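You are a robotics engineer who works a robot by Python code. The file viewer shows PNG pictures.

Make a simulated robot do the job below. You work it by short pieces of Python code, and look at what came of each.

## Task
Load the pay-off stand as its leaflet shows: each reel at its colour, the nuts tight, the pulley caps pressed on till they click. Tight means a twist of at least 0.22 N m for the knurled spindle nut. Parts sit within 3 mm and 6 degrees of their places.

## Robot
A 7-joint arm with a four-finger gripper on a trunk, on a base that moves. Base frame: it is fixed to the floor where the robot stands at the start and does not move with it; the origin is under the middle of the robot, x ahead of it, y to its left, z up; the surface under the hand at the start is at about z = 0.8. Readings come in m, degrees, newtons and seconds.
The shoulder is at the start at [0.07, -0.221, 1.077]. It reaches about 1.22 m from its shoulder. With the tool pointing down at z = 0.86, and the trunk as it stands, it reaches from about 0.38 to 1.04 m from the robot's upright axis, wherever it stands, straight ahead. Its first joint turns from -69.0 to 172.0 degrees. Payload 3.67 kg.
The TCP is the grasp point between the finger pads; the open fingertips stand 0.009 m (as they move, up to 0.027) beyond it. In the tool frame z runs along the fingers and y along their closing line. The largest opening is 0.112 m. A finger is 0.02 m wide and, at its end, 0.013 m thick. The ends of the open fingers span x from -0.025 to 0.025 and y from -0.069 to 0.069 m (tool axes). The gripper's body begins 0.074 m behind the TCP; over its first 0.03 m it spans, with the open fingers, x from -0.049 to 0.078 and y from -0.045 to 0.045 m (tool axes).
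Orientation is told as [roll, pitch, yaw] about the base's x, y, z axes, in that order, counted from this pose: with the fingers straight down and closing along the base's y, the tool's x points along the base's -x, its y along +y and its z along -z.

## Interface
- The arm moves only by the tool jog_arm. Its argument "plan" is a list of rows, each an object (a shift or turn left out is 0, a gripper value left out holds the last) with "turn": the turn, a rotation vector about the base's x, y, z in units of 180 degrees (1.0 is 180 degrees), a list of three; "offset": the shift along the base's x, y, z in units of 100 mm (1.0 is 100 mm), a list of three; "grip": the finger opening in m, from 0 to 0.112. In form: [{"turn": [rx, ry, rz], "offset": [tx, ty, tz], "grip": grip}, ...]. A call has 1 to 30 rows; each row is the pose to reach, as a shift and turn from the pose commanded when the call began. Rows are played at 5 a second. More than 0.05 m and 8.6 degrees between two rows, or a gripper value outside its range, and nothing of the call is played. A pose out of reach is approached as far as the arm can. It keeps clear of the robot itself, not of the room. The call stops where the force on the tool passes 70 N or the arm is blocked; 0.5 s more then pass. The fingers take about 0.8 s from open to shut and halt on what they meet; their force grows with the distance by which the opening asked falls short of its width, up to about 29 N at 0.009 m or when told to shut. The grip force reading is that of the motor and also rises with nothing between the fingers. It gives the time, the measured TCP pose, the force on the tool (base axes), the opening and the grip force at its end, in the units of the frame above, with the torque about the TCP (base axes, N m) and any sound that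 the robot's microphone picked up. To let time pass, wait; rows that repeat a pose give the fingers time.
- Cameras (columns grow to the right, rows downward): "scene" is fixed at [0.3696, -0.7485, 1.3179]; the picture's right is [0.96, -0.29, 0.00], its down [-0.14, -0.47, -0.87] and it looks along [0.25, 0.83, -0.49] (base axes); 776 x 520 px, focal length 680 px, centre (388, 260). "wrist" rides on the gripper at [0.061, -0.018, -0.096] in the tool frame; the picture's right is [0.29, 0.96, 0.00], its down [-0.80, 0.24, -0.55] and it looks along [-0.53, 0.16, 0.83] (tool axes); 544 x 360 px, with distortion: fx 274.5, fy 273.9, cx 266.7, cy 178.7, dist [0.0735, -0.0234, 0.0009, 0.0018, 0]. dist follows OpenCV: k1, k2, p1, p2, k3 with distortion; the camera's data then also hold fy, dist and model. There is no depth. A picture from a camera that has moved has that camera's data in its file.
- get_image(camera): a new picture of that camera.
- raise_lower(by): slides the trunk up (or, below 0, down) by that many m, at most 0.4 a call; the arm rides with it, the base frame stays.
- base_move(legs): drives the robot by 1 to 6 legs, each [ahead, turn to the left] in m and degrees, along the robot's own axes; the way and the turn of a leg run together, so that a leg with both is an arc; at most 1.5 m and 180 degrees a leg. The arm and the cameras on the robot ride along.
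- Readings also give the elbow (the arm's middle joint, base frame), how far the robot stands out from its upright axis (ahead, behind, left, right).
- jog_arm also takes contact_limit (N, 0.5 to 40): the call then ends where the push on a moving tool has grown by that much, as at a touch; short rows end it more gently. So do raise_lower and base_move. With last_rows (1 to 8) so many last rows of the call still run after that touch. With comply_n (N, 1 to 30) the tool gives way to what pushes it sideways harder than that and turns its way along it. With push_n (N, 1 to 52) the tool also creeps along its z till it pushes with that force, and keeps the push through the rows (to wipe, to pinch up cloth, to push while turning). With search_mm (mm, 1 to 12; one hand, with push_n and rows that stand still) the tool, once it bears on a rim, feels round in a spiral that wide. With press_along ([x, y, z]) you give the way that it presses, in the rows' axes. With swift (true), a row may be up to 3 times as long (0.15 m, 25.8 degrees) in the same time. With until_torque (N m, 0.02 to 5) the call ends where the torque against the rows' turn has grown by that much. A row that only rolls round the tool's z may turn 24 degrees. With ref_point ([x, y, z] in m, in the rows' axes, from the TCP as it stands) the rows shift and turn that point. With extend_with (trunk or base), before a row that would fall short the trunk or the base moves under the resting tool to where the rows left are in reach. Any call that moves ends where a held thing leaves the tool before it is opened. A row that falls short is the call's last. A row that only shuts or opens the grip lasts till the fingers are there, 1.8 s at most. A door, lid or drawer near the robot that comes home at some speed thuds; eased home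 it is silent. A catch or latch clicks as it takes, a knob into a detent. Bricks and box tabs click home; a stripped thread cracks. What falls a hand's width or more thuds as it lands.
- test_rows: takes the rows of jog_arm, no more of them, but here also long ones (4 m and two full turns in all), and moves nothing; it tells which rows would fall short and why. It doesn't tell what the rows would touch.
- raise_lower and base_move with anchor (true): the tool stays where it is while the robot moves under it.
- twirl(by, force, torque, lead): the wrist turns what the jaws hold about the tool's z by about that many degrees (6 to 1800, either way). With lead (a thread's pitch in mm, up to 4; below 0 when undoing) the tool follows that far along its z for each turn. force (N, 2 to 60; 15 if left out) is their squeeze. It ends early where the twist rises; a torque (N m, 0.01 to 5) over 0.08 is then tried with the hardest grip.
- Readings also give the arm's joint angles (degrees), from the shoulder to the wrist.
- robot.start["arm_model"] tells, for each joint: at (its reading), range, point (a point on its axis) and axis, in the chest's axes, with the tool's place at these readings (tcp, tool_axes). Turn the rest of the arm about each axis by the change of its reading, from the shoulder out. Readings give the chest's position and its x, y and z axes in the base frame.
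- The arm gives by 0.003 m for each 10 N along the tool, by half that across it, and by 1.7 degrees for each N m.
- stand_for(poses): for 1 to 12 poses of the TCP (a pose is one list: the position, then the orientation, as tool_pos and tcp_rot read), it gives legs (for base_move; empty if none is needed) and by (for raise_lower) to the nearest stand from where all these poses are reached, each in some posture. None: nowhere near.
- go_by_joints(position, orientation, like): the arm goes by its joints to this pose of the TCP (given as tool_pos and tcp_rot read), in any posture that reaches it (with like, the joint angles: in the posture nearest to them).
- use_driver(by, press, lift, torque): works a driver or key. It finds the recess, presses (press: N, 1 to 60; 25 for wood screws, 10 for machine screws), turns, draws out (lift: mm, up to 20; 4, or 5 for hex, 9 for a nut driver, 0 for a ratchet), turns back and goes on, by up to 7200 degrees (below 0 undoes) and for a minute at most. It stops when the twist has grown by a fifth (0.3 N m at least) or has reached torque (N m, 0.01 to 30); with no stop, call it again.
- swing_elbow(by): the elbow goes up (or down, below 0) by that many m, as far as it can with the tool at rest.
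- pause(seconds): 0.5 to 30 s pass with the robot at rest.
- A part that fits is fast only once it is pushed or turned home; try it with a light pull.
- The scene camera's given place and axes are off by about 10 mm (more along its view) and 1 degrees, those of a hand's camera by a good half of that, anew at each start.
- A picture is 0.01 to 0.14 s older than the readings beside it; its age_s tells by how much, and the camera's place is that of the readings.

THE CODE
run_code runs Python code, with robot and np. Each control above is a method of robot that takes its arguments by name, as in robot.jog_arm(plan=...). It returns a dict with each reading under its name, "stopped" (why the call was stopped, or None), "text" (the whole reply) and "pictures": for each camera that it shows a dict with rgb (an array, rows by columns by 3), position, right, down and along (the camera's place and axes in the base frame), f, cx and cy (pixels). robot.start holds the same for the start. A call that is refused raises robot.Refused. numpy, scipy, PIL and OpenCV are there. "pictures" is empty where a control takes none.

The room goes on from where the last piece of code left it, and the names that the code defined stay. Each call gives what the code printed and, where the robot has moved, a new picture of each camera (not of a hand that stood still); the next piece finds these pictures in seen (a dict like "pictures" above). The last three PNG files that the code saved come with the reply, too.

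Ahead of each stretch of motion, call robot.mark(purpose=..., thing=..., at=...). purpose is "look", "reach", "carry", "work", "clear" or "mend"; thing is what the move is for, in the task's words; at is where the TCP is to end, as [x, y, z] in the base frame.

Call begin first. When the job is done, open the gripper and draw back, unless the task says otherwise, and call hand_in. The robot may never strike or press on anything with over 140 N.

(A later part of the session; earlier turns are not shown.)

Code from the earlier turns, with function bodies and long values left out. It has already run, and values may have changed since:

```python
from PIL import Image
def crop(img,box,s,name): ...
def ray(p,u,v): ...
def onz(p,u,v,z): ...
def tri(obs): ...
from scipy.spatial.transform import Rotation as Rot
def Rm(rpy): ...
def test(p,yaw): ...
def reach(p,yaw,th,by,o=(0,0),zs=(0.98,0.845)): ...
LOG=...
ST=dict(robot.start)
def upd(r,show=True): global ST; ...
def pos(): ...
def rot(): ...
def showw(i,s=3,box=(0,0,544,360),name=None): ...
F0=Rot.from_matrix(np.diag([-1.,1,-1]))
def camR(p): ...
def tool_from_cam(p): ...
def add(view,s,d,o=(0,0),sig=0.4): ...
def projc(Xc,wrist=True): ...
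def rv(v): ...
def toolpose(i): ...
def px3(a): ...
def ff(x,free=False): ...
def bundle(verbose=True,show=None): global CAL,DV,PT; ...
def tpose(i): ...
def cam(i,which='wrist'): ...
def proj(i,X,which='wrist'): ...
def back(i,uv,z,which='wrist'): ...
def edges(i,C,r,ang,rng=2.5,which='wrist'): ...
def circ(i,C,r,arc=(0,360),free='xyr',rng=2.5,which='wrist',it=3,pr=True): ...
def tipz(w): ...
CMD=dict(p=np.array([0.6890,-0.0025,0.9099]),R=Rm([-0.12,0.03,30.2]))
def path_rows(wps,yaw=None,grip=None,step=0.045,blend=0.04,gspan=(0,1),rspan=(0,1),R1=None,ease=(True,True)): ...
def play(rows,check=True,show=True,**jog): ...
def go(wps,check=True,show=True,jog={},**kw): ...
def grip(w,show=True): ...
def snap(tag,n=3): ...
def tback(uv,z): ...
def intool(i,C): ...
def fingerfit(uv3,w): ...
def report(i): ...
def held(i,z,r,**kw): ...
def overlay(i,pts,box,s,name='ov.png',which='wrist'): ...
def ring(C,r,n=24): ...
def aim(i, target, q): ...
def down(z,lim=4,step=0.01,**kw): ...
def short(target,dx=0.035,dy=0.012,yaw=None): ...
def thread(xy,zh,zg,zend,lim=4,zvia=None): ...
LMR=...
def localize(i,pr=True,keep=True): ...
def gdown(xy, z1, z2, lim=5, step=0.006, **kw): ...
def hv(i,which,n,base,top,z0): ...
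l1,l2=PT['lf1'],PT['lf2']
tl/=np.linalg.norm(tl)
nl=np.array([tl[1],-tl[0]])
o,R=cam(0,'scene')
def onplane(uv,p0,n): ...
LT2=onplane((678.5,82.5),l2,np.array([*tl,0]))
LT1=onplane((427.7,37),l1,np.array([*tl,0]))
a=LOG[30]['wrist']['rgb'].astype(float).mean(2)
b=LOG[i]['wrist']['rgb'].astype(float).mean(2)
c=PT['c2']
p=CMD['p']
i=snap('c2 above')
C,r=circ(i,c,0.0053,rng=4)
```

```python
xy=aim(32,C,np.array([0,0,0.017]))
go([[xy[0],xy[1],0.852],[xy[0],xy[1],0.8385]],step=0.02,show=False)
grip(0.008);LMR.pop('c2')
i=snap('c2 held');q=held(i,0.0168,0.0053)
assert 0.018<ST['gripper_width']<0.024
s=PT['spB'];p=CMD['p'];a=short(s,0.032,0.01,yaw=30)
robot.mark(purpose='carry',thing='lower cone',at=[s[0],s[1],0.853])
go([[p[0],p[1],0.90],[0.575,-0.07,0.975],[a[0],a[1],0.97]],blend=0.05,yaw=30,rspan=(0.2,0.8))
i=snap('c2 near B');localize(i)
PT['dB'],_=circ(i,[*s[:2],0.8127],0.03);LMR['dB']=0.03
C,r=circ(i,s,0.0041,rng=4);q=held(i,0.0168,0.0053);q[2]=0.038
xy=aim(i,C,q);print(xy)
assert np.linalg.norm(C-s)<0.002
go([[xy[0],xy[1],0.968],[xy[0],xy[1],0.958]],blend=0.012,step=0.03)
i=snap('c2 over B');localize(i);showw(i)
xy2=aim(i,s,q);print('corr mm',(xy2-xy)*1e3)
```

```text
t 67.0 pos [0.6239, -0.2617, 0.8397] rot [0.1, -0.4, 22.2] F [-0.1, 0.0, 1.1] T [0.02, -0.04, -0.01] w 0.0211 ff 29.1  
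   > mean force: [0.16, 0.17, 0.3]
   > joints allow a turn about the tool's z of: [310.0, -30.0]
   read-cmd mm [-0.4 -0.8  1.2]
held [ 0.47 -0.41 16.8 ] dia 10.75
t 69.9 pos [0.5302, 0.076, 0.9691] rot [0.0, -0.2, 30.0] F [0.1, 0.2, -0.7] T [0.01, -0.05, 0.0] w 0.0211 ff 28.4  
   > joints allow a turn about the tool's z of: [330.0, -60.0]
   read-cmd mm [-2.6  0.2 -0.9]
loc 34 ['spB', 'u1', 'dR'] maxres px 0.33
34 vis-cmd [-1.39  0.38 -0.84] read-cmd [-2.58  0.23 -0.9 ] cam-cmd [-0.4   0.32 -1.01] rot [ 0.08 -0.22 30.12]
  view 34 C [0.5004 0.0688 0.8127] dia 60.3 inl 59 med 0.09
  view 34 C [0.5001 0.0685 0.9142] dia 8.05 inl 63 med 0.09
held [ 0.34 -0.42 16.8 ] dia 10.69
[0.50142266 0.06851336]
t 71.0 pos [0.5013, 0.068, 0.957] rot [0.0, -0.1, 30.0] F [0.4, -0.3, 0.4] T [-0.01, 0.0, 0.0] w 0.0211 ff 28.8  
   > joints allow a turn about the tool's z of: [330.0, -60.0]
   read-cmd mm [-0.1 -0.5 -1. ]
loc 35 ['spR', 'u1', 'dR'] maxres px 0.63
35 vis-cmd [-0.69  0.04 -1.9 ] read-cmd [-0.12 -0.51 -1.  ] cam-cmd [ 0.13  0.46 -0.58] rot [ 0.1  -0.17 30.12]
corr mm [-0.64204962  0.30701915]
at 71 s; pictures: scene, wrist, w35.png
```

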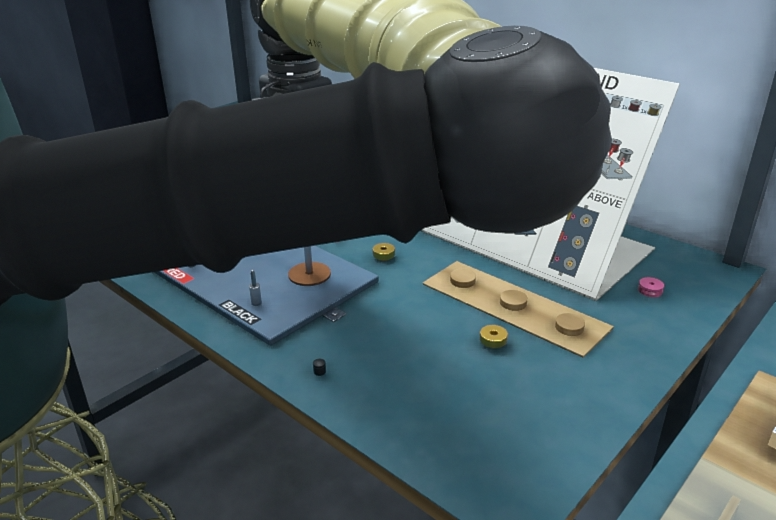

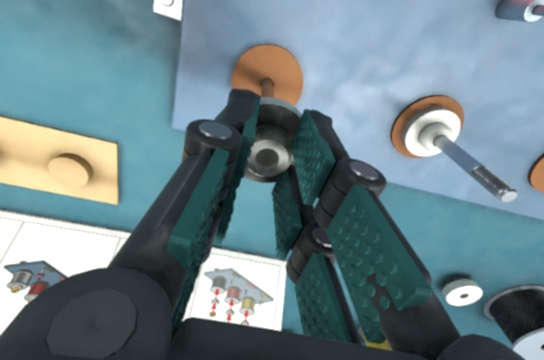

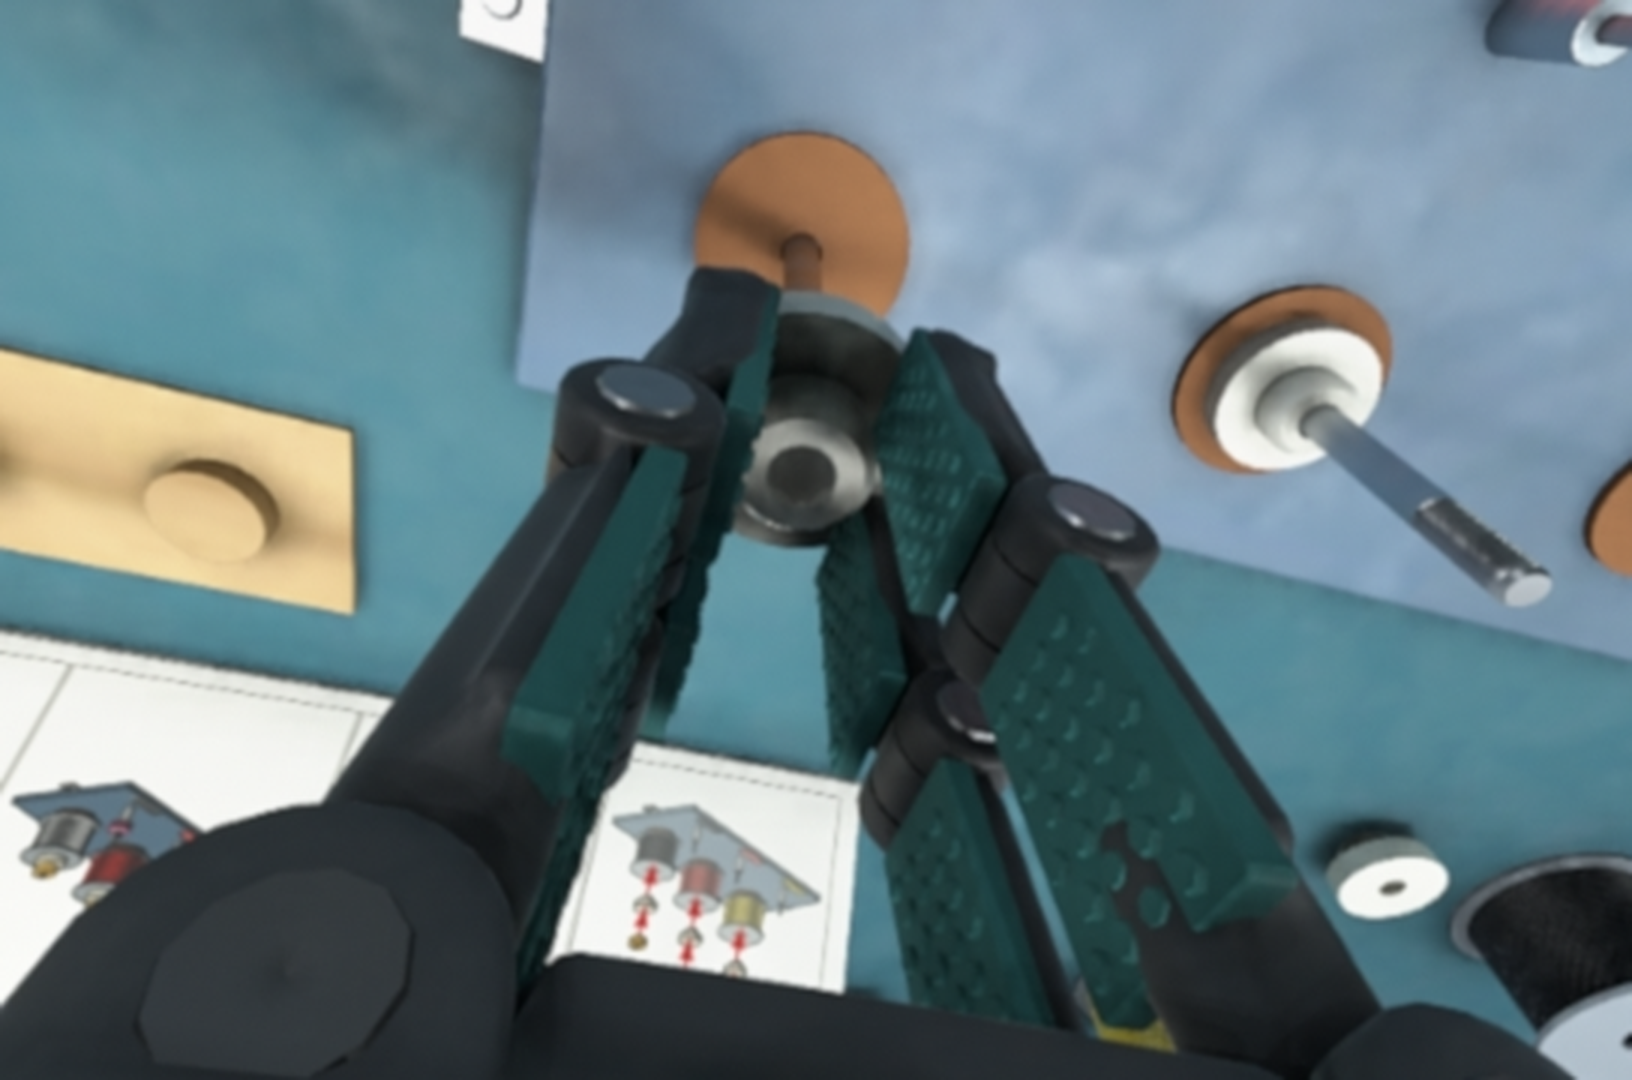

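```python
xy2=xy+np.array([-0.00065,0.0006])
def slide(xy,z1,z2,z3,z4,lim=5):
    r=gdown(xy,z1,z2,lim)
    if r['stopped'] or np.linalg.norm(r['force'])>5: raise RuntimeError('met something')
    if z3 is not None: go([[xy[0],xy[1],z3]],step=0.025,show=False)
    return down(z4,lim=4,step=0.005)
slide(xy2,0.956,0.938,0.860,0.849)
i=snap('c2 seated');showw(i)
assert pos()[2]<0.857
CMD['p'][2]+=0.0008
robot.mark(purpose='clear',thing='lower cone',at=[*map(float,CMD['p'][:2]),0.96])
grip(0.04);LMR.pop('dB');LMR.pop('dR')
c=PT['c3'];p=CMD['p']
robot.mark(purpose='reach',thing='lower cone',at=[c[0],c[1],0.838])
w=c[:2]+0.02*tl-0.07*nl
go([[p[0],p[1],0.98],[w[0],w[1],0.93],[c[0],c[1],0.885],[c[0],c[1],0.866]],blend=0.035)
i=snap('c3 above');showw(i)
C,r=circ(i,c,0.0053,rng=4);report(i);print(intool(i,C)*1e3,ST['elbow'],ST['joint angles'])
```

```text
t 72.3 pos [0.5002, 0.0668, 0.9369] rot [0.0, -0.2, 30.0] F [-0.6, 0.5, -0.5] T [0.01, 0.02, -0.03] w 0.0211 ff 28.9  
   > joints allow a turn about the tool's z of: [330.0, -60.0]
t 75.1 pos [0.5008, 0.0669, 0.854] rot [0.0, -0.2, 30.0] F [0.0, 0.4, 1.6] T [-0.01, 0.01, -0.01] w 0.0211 ff 28.8 STOP stopped in row 3: the force on the tool changed by as much as was asked; the commanded pose now lies on the row's line, as far along as the tool got
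   > joints allow a turn about the tool's z of: [280.0, -60.0]
   > stopped in row 3: the force on the tool changed by as much as was asked; the commanded pose now lies on the row's line, as far along as the tool got
   read-cmd mm [ 0.  -2.2  0.5]
t 75.6 pos [0.501, 0.0665, 0.8538] rot [0.0, -0.2, 30.0] F [0.6, -0.4, -0.2] T [0.02, -0.01, 0.0] w 0.0399 ff 0.0  
   > mean force: [-0.65, 0.25, -0.2]
   > joints allow a turn about the tool's z of: [280.0, -60.0]
   read-cmd mm [ 0.2 -2.6 -0.5]
t 78.6 pos [0.6559, 0.3374, 0.8654] rot [0.1, 0.2, 30.1] F [-0.9, 0.9, 0.2] T [-0.02, -0.03, -0.01] w 0.0399 ff 0.1  
   > joints allow a turn about the tool's z of: [310.0, -40.0]
   read-cmd mm [ 0.5 -0.4 -0.6]
  view 37 C [0.6561 0.3385 0.8214] dia 10.82 inl 71 med 0.1
37 vis-cmd [ 0.46  0.37 -0.06] read-cmd [ 0.5  -0.42 -0.6 ] cam-cmd [0.41 1.16 0.48] rot [3.000e-02 2.000e-01 3.018e+01]
[-0.52048626  0.14346679 44.49877025] [0.5807, -0.138, 1.1268] [96.4, -5.4, 84.3, 80.7, 97.4, 84.8, -124.7]
at 79 s; pictures: scene, wrist, w36.png, w37.png
```

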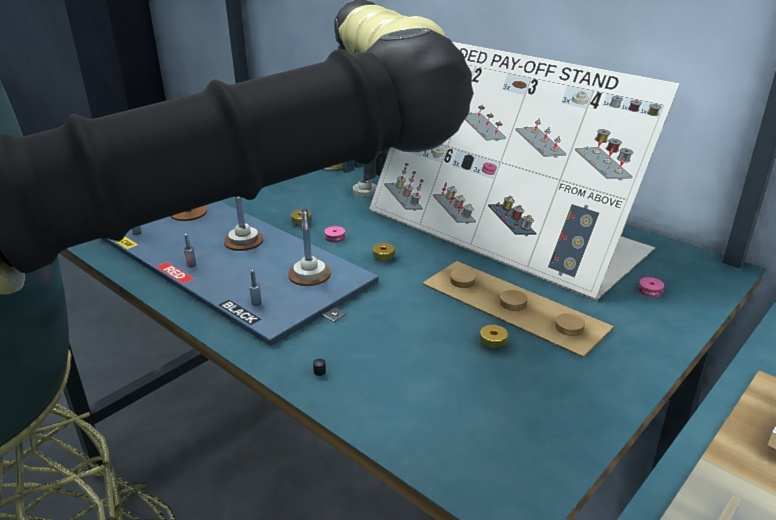

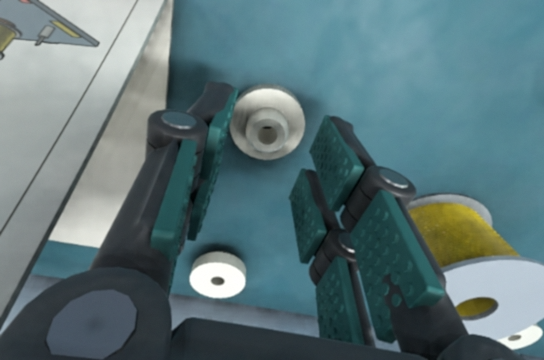

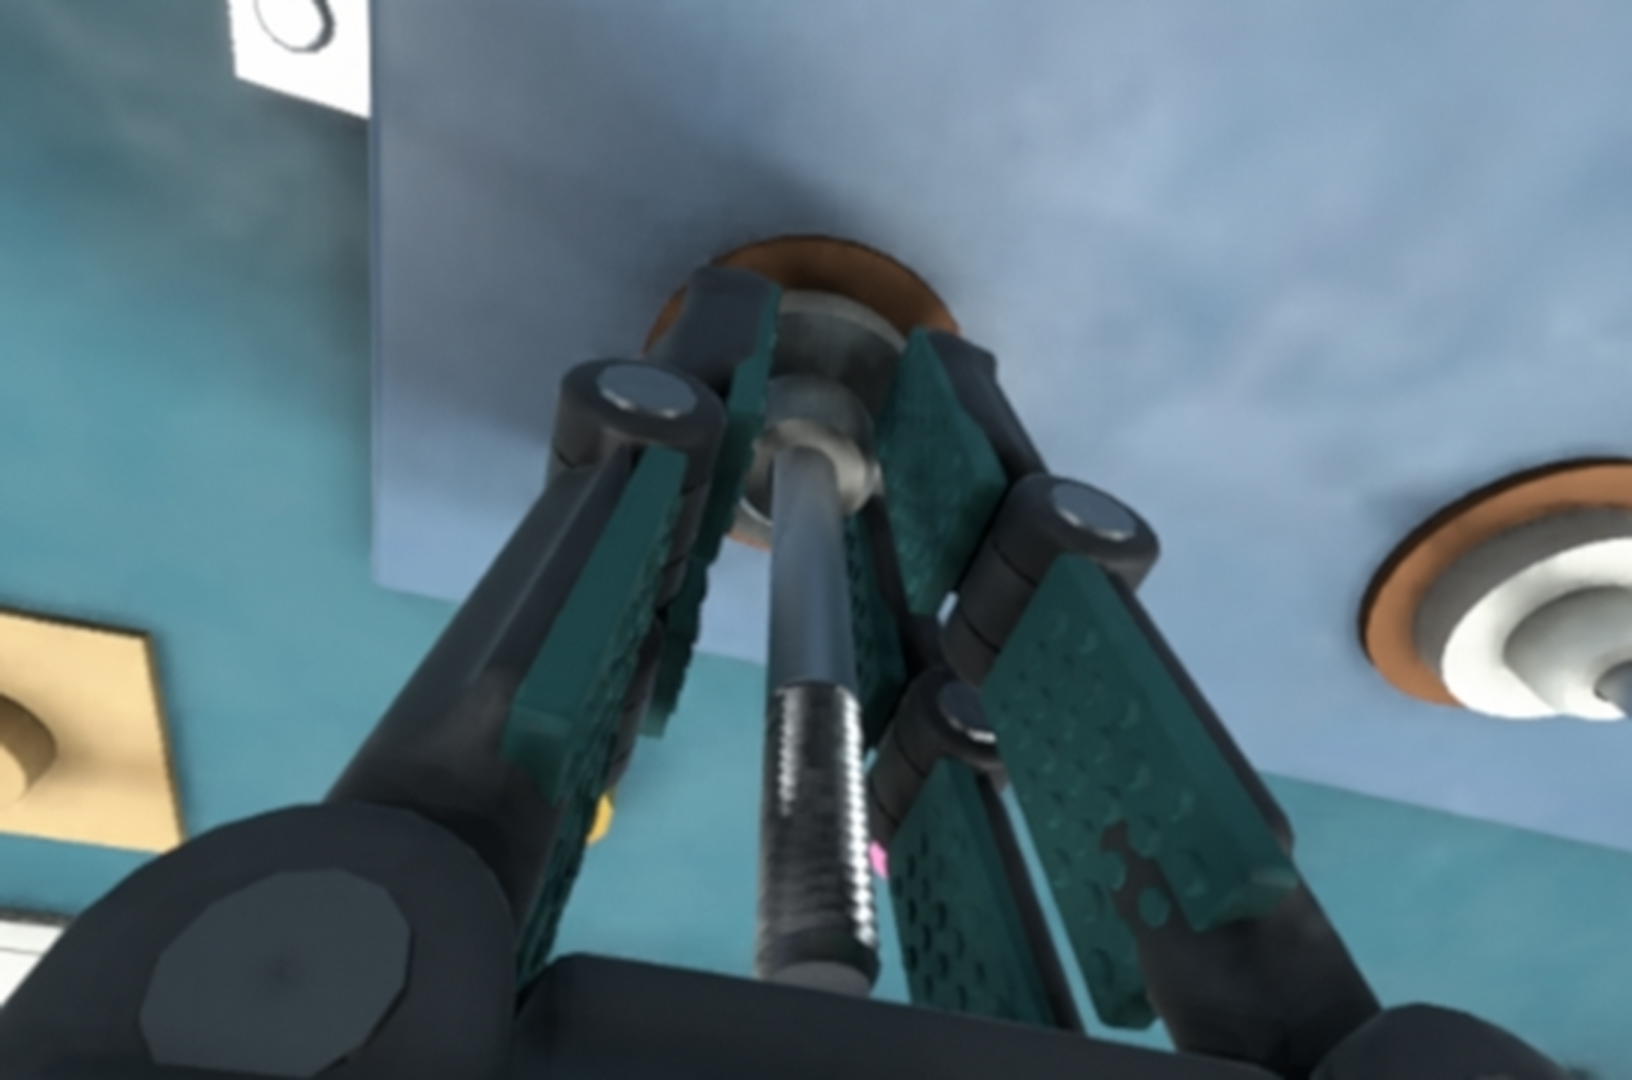

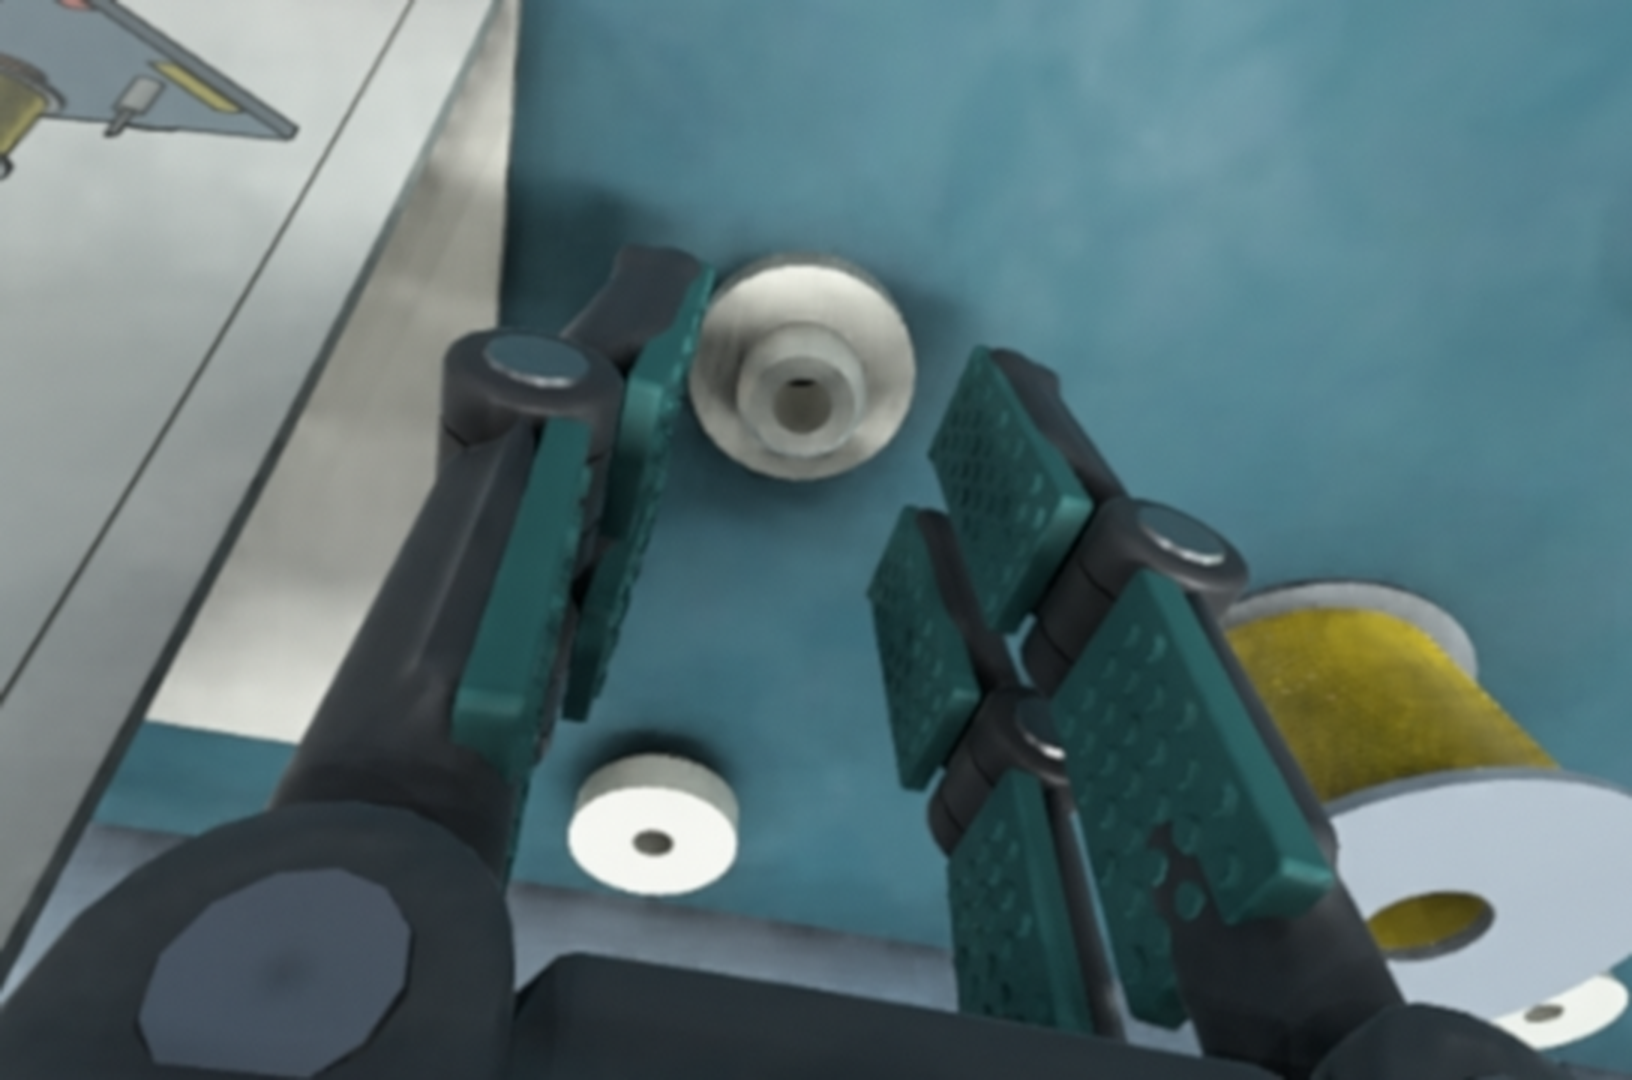

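```python
add(37,3,dict(c3=(803,405),u3=(653,842),u2=(1543,1012),ry=(1428,926)))
xy=aim(37,C,np.array([0,0,0.017]))
r=gdown(xy,0.86,0.8385,lim=4,step=0.01);assert not r['stopped']
grip(0.008);LMR.pop('c3')
i=snap('c3 held');q=held(i,0.0168,0.0053)
assert 0.018<ST['gripper_width']<0.024
s=PT['spY'];p=CMD['p'];a=short(s,0.032,0.0,yaw=30)
robot.mark(purpose='carry',thing='lower cone',at=[s[0],s[1],0.853])
go([[p[0]-0.003,p[1]+0.003,0.89],[0.53,0.34,0.965],[a[0],a[1],0.97]],blend=0.04)
i=snap('c3 near Y');localize(i)
C,r=circ(i,s,0.0041,rng=4);q=held(i,0.0168,0.0053);q[2]=0.038
xy=aim(i,C,q);print(xy)
assert np.linalg.norm(C-s)<0.002
go([[xy[0],xy[1],0.968],[xy[0],xy[1],0.958]],blend=0.012,step=0.03)
i=snap('c3 over Y');localize(i);showw(i)
xy2=aim(i,s,q);print('corr mm',(xy2-xy)*1e3)
```

```text
t 80.1 pos [0.6549, 0.3372, 0.838] rot [0.0, 0.1, 30.1] F [-0.4, 0.1, -0.3] T [0.02, 0.02, 0.03] w 0.0399 ff 0.1  
   > joints allow a turn about the tool's z of: [300.0, -40.0]
t 80.9 pos [0.6549, 0.3372, 0.8379] rot [0.0, 0.1, 30.1] F [0.1, -0.5, 0.9] T [-0.03, 0.02, 0.0] w 0.0209 ff 28.5  
   > mean force: [-0.04, 0.04, 0.01]
   > joints allow a turn about the tool's z of: [300.0, -40.0]
   read-cmd mm [-0.8 -1.  -0.6]
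held [ 0.06 -0.3  16.8 ] dia 10.79
t 83.3 pos [0.3727, 0.3417, 0.969] rot [0.0, 0.1, 30.1] F [-0.2, 0.8, 0.4] T [-0.03, -0.04, 0.05] w 0.0209 ff 28.8  
   > joints allow a turn about the tool's z of: [250.0, -80.0]
   read-cmd mm [-0.3  0.5 -1. ]
loc 39 ['n3', 'pk3', 'u1', 'dY'] maxres px 0.25
39 vis-cmd [-0.21 -0.1   0.13] read-cmd [-0.32  0.55 -1.  ] cam-cmd [0.51 1.3  0.81] rot [-0.09  0.1  30.11]
  view 39 C [0.3452 0.3251 0.9141] dia 9.24 inl 52 med 0.17
held [-0.03 -0.44 16.8 ] dia 10.74
[0.34521648 0.32568238]
t 84.2 pos [0.3447, 0.3267, 0.9575] rot [0.0, 0.1, 30.1] F [0.6, -0.3, 0.0] T [0.02, 0.01, 0.01] w 0.0209 ff 28.4  
   > joints allow a turn about the tool's z of: [250.0, -80.0]
   read-cmd mm [-0.5  1.  -0.5]
loc 40 ['n3', 'u1'] maxres px 0.13
40 vis-cmd [-0.36  0.22  0.36] read-cmd [-0.52  1.02 -0.5 ] cam-cmd [0.41 0.1  1.93] rot [-0.07  0.14 30.08]
corr mm [ 0.25527444 -0.29932308]
at 84 s; pictures: scene, wrist, w40.png
```

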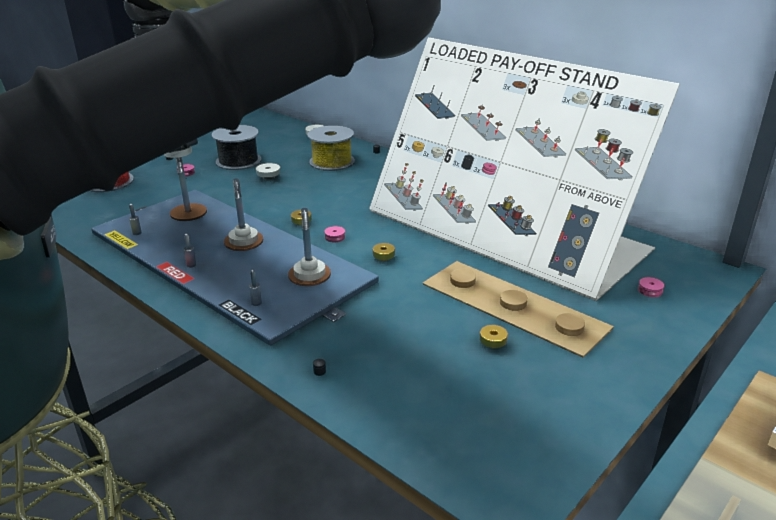

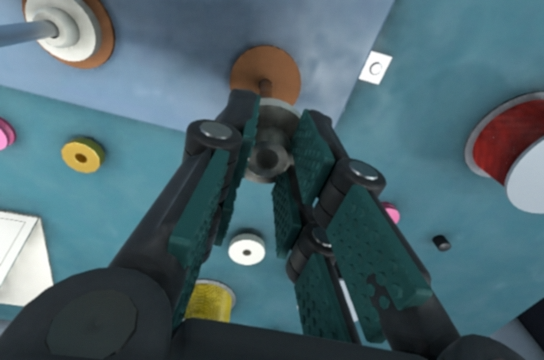

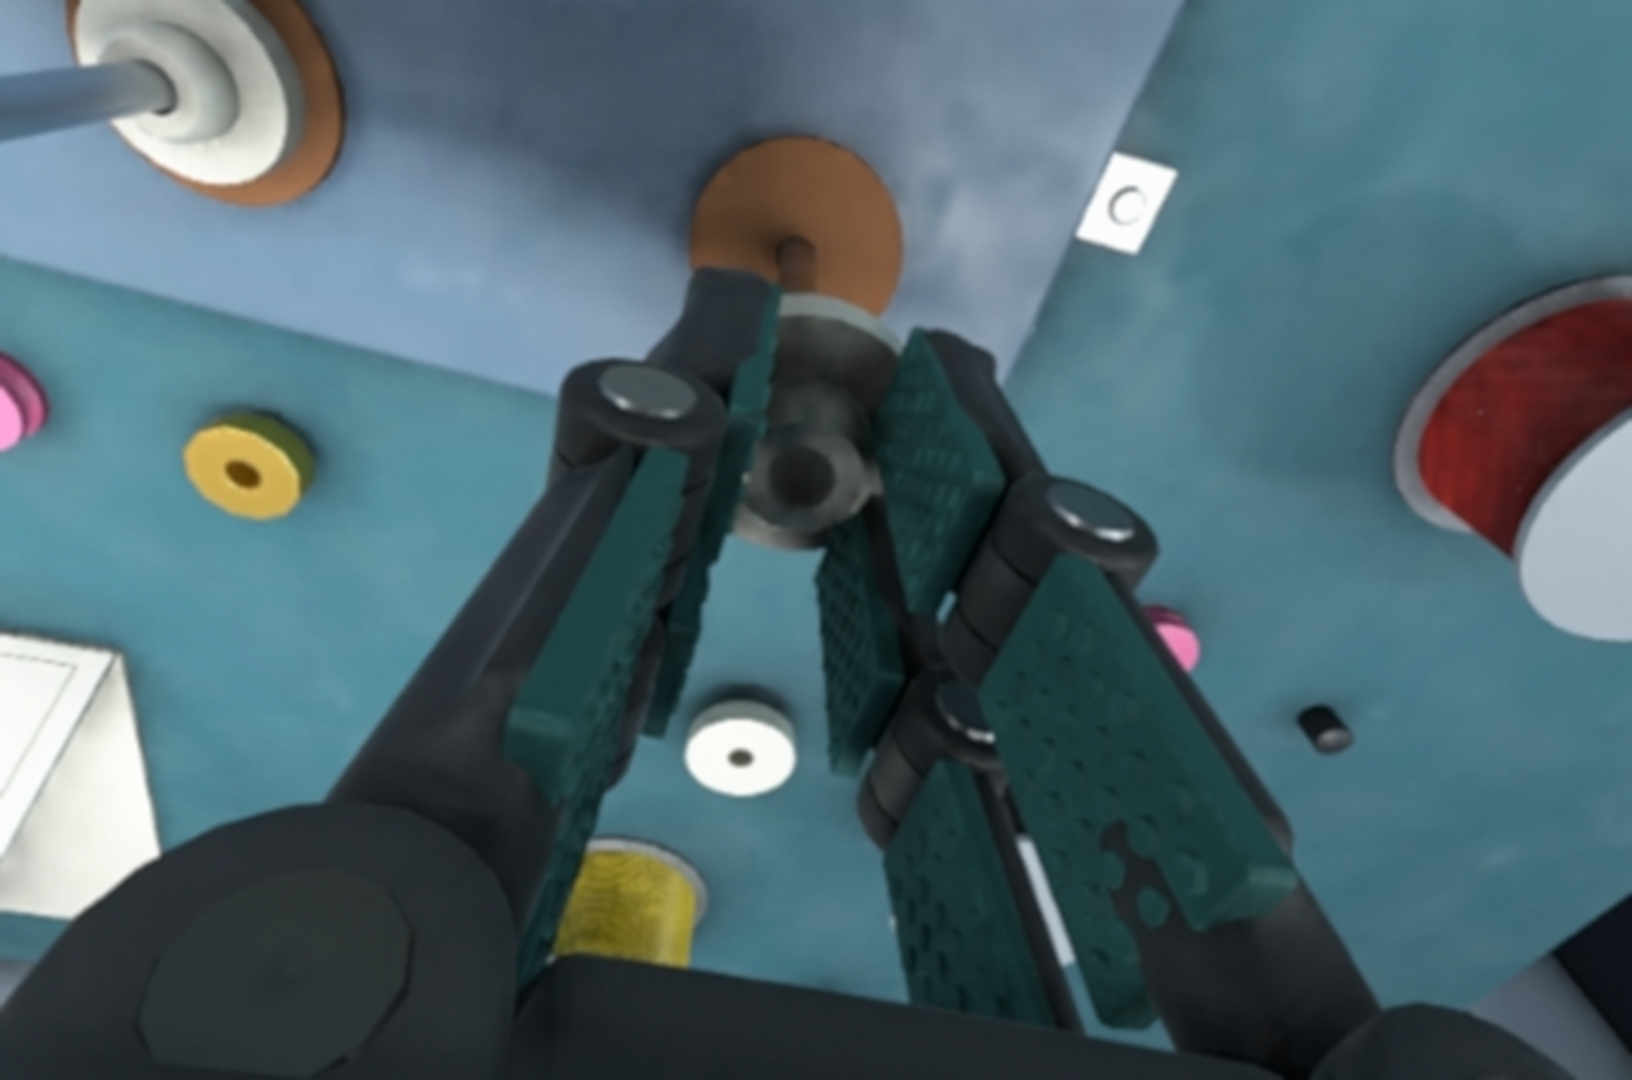

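```python
slide(xy2,0.956,0.938,0.859,0.849)
i=snap('c3 seated');showw(i)
assert pos()[2]<0.857
CMD['p'][2]+=0.0008
robot.mark(purpose='clear',thing='lower cone',at=[*map(float,CMD['p'][:2]),0.97])
grip(0.04);LMR.pop('dY')
p=CMD['p']
go([[p[0],p[1],0.96],[p[0]+0.03,p[1]+0.035,0.99]],blend=0.03,yaw=20,rspan=(0.6,1),grip=0.112,gspan=(0.75,1))
i=snap('before turn');localize(i)
for th in (22,27,32):
    Rz=Rot.from_euler('z',-th,degrees=True);out=[]
    for n in ('rr','rb','ry','u1','u2','u3','spY','spR','spB','n1','n2','n3','pk3','cap2','cap3','pY','pR'):
        q=Rz.apply([*PT[n][:2],0]);zs=(1.0,0.86) if n[0] in 'rs' else (0.96,0.83)
        plan=[dict(offset=list((np.array([q[0],q[1],z])-CMD['p'])*10),turn=[0,0,(30-th-20)/180]) for z in zs]
        if not robot.test_rows(plan=plan)['text'].startswith('every'): out.append(n)
    print(th,out)
```

```text
t 85.7 pos [0.3441, 0.3239, 0.9372] rot [0.0, 0.1, 30.1] F [-0.8, -0.2, 0.0] T [-0.03, 0.01, -0.04] w 0.0209 ff 29.4  
   > joints allow a turn about the tool's z of: [260.0, -80.0]
t 88.3 pos [0.3464, 0.3252, 0.8546] rot [0.0, 0.1, 30.1] F [-0.2, -0.5, 1.0] T [0.01, 0.01, 0.01] w 0.0209 ff 28.7 STOP stopped in row 3: the force on the tool changed by as much as was asked; the commanded pose now lies on the row's line, as far along as the tool got
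   > joints allow a turn about the tool's z of: [270.0, -80.0]
   > stopped in row 3: the force on the tool changed by as much as was asked; the commanded pose now lies on the row's line, as far along as the tool got
   read-cmd mm [ 0.9 -0.2  0.3]
t 88.8 pos [0.3465, 0.3252, 0.8545] rot [0.0, 0.1, 30.1] F [0.9, 0.3, 0.4] T [0.0, -0.02, 0.02] w 0.0401 ff 0.1  
   > mean force: [-0.25, 0.29, 0.0]
   > joints allow a turn about the tool's z of: [270.0, -80.0]
   read-cmd mm [ 1.  -0.2 -0.6]
t 90.6 pos [0.3749, 0.3596, 0.9889] rot [0.2, 0.0, 20.2] F [-0.4, 0.2, -0.5] T [-0.01, -0.02, -0.01] w 0.1115 ff 0.0  
   > joints allow a turn about the tool's z of: [220.0, -90.0]
   read-cmd mm [-0.6 -0.8 -1.1]
loc 42 ['pk3', 'u1', 'u2', 'ry'] maxres px 0.12
42 vis-cmd [-0.89 -0.49 -0.23] read-cmd [-0.57 -0.78 -1.1 ] cam-cmd [ 0.22 -0.24  0.82] rot [ 0.22  0.05 20.23]
22 []
27 ['pR']
32 ['pR']
at 91 s; pictures: scene, wrist, w41.png
```

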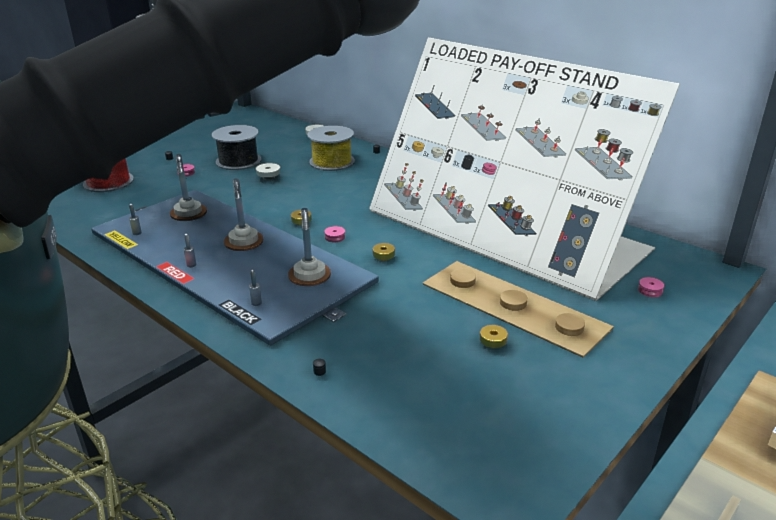

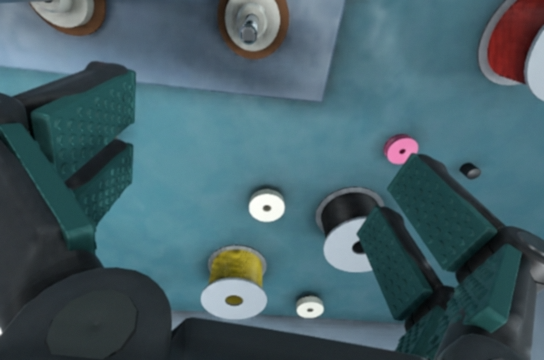

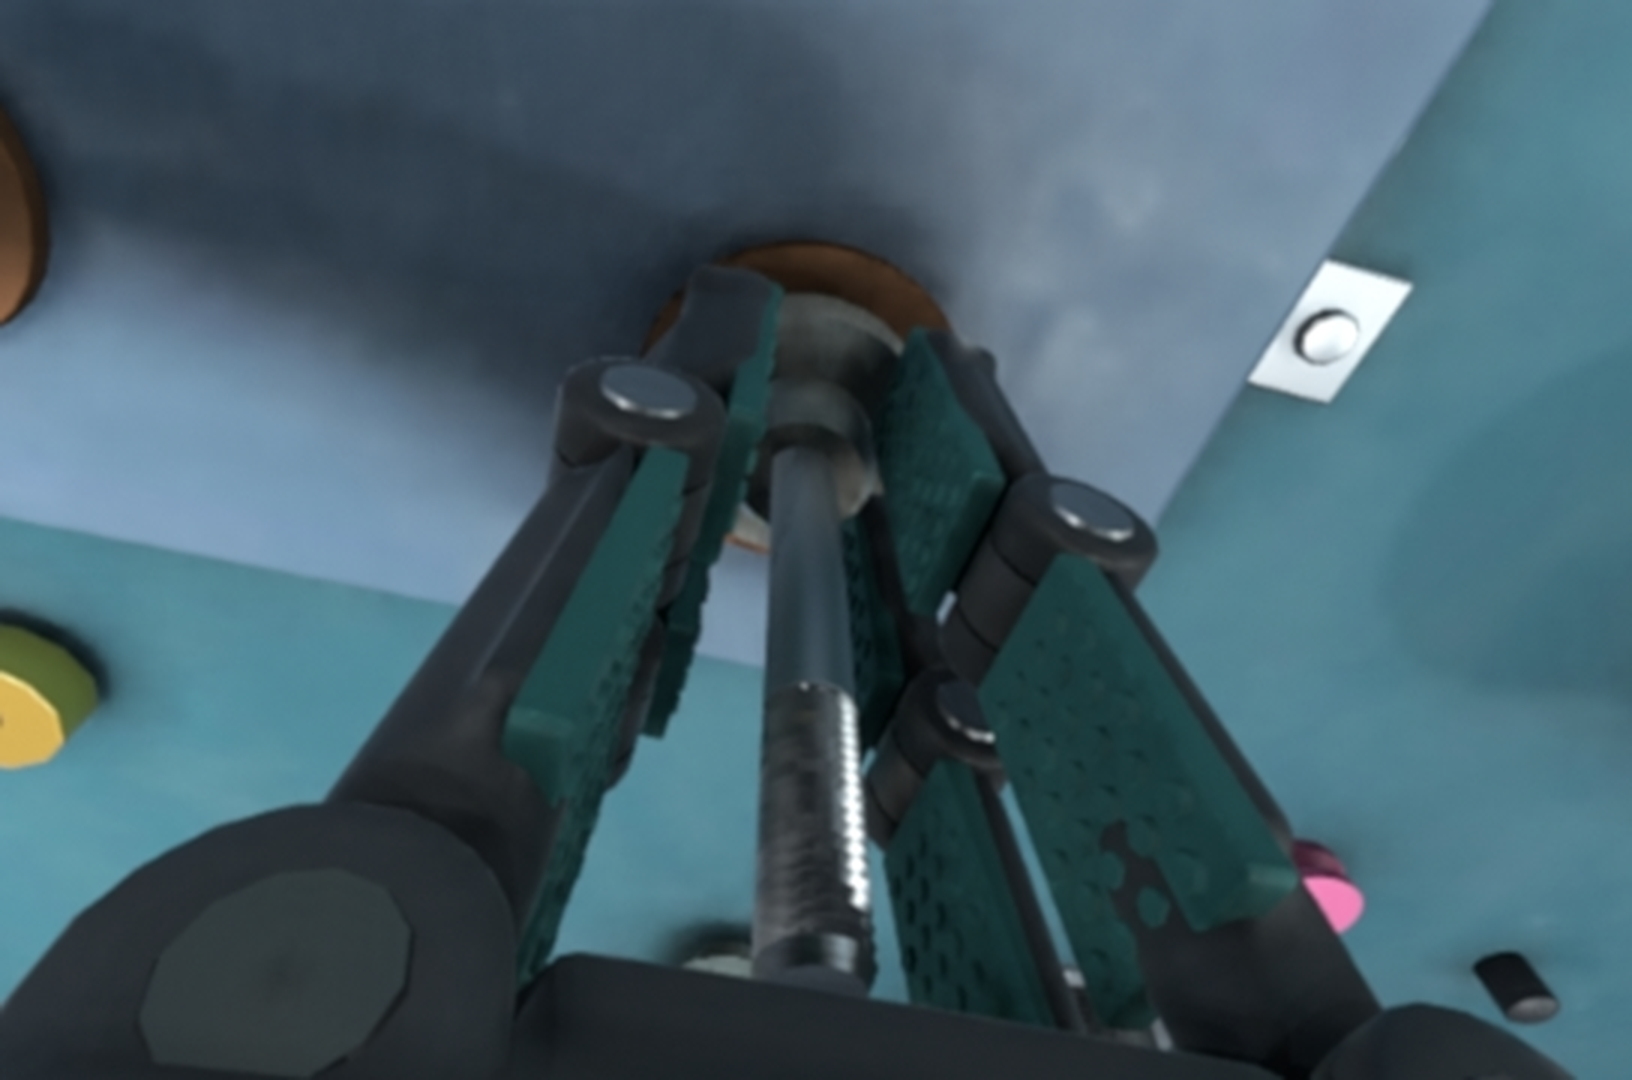

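```python
robot.mark(purpose='reach',thing='red reel',at=[0.207,0.533,0.862])
before=pos()
r=upd(robot.base_move(legs=[[0,22.5]]));print(r['robot x, y, heading'],r['chest position'],r['chest axes'],r['stands out'])
i=snap('after turn')
t,R=toolpose(i);CMD['p']=t.copy();CMD['R']=Rot.from_matrix(R)*F0.inv();LOG[i]['cmd']=(CMD['p'].copy(),CMD['R'])
localize(i);showw(i)
for n,r0 in (('rr',0.045),('rr',0.012),('pk3',0.0027),('rb',0.012)):
    try: print(n,PT[n].round(4),end='');circ(i,PT[n],r0,rng=4)
    except Exception as e: print(e)
```

```text
t 92.2 pos [0.2068, 0.4759, 0.9884] rot [0.1, 0.0, 43.1] F [-0.2, -0.6, -0.5] T [-0.04, -0.01, -0.02] w 0.1115 ff 0.1  
[-0.0009, 0.0001, 22.9] [-0.0004, 0.0003, 1.0735] [[0.9218, 0.3876, -0.0002], [-0.3876, 0.9218, 0.0003], [0.0003, -0.0002, 1.0]] [0.64, 0.28, 0.44, 0.3]
loc 43 ['pk3', 'rb', 'rr'] maxres px 1.2
43 vis-cmd [-0.88 -0.24 -0.06] read-cmd [-0.22 -0.96 -1.37] cam-cmd [0.22 0.96 1.37] rot [ 0.05  0.07 43.02]
rr [0.2066 0.5332 0.8593]  view 43 C [0.2075 0.5323 0.8593] dia 90.05 inl 71 med 0.09
rr [0.2066 0.5332 0.8593]  view 43 C [0.2075 0.5325 0.8593] dia 24.32 inl 72 med 0.1
pk3 [0.3497 0.5303 0.811 ]  view 43 C [0.3495 0.5306 0.811 ] dia 5.35 inl 72 med 0.01
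rb [0.4527 0.5601 0.8593]  view 43 C [0.453  0.5605 0.8593] dia 23.73 inl 72 med 0.08
at 92 s; pictures: scene, wrist, w43.png
```

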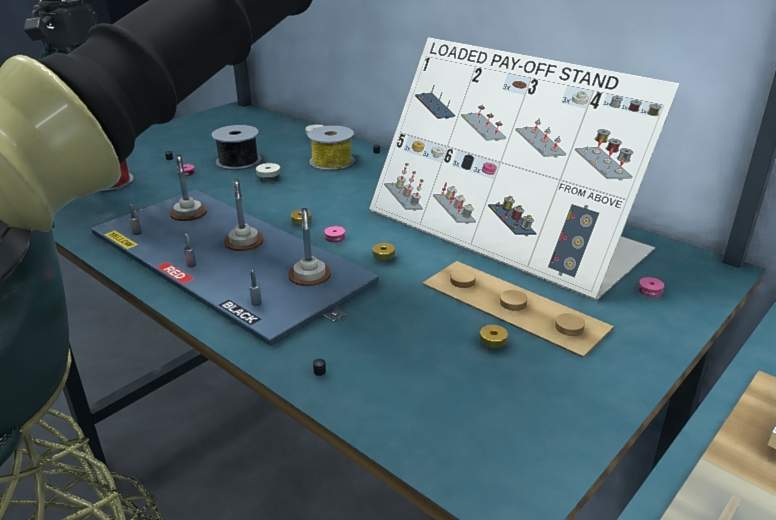

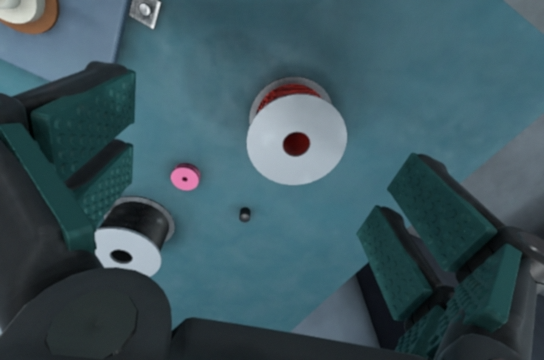

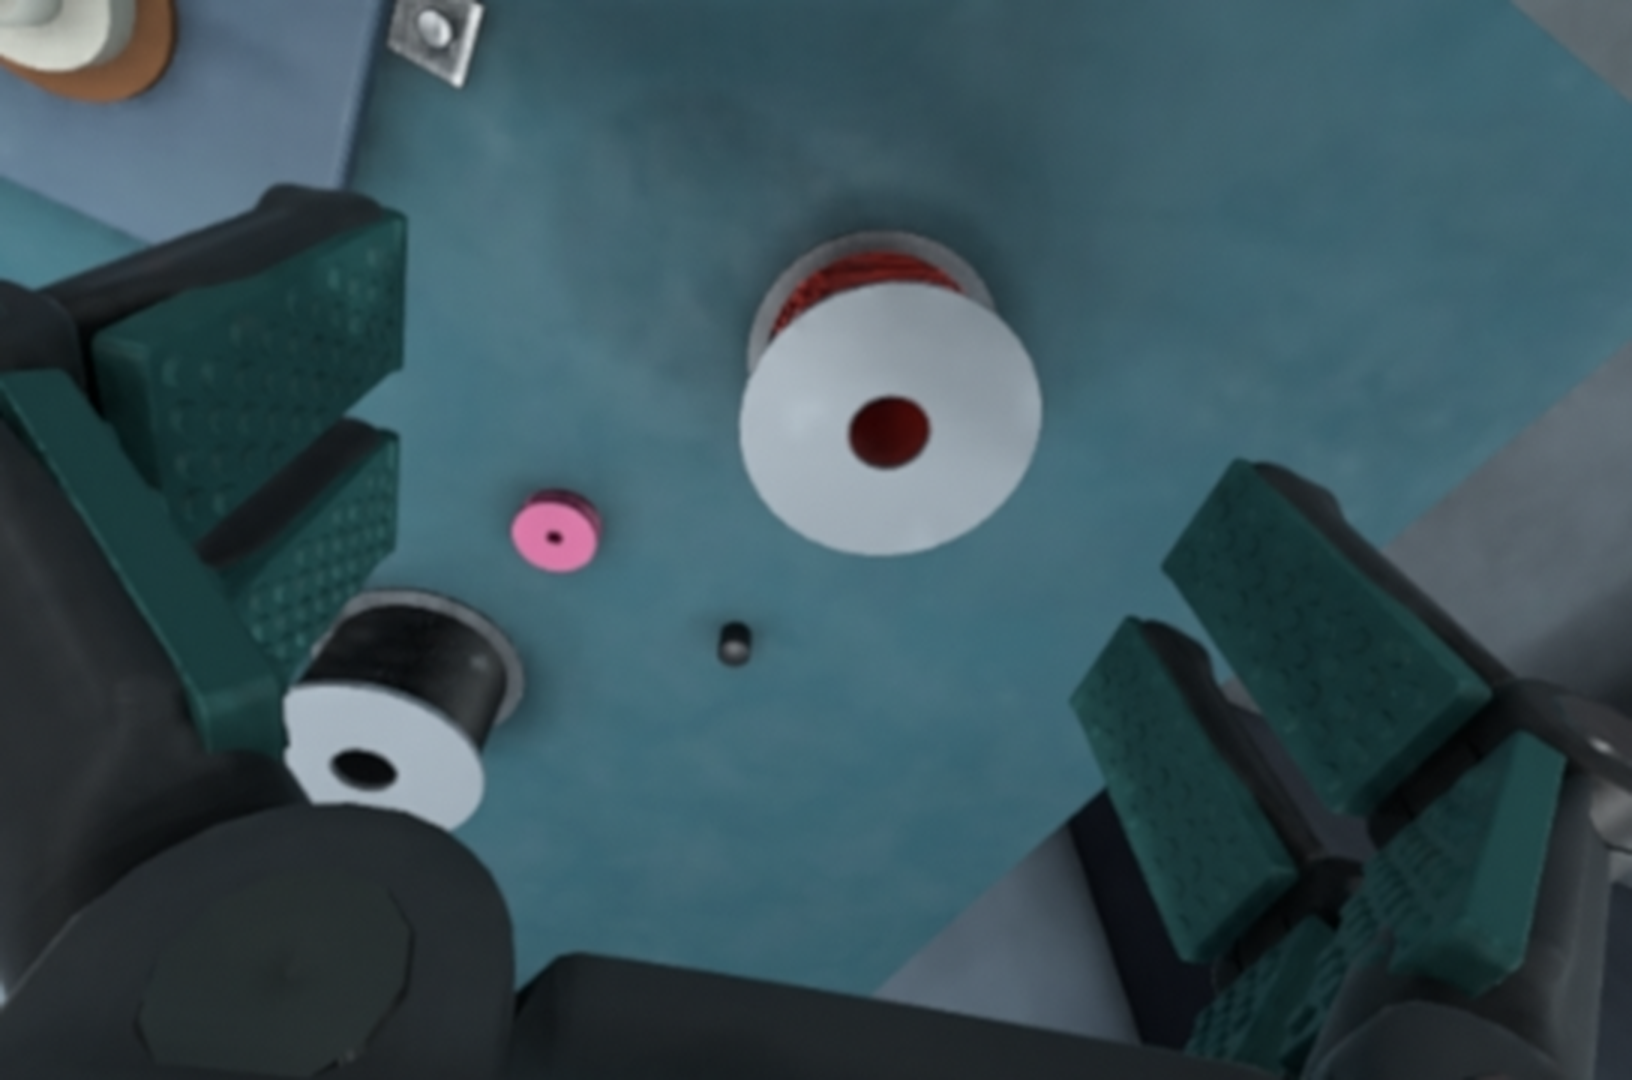

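```python
add(43,3,dict(tabL=(434,28),cap2=(734,651)))
C=np.array([0.2075,0.5324,0.8593])
xy=aim(43,C,np.array([0,0,0.003]))
go([[xy[0],xy[1],0.925],[xy[0],xy[1],0.886]],yaw=40,step=0.04)
i=snap('rr above');showw(i)
C,r=circ(i,C,0.012,rng=5);C2,r2=circ(i,C,0.045,rng=4);report(i);print(intool(i,C)*1e3,intool(i,C2)*1e3)
```

```text
t 93.7 pos [0.2078, 0.5322, 0.8862] rot [0.1, -0.2, 40.2] F [0.0, 0.2, 0.8] T [0.0, 0.0, 0.0] w 0.1115 ff 0.1  
   > joints allow a turn about the tool's z of: [220.0, -80.0]
   read-cmd mm [-0.6 -0.4  0.2]
  view 44 C [0.2072 0.5328 0.8593] dia 24.86 inl 68 med 0.1
  view 44 C [0.2072 0.5327 0.8593] dia 89.67 inl 61 med 0.21
44 vis-cmd [-0.43 -0.12 -0.18] read-cmd [-0.58 -0.44  0.2 ] cam-cmd [-0.28  0.21 -0.55] rot [ 0.1  -0.15 40.2 ]
[ 0.42739778  0.65522932 26.52397987] [ 0.48403437  0.56556971 26.52366694]
at 94 s; pictures: scene, wrist, w44.png
```

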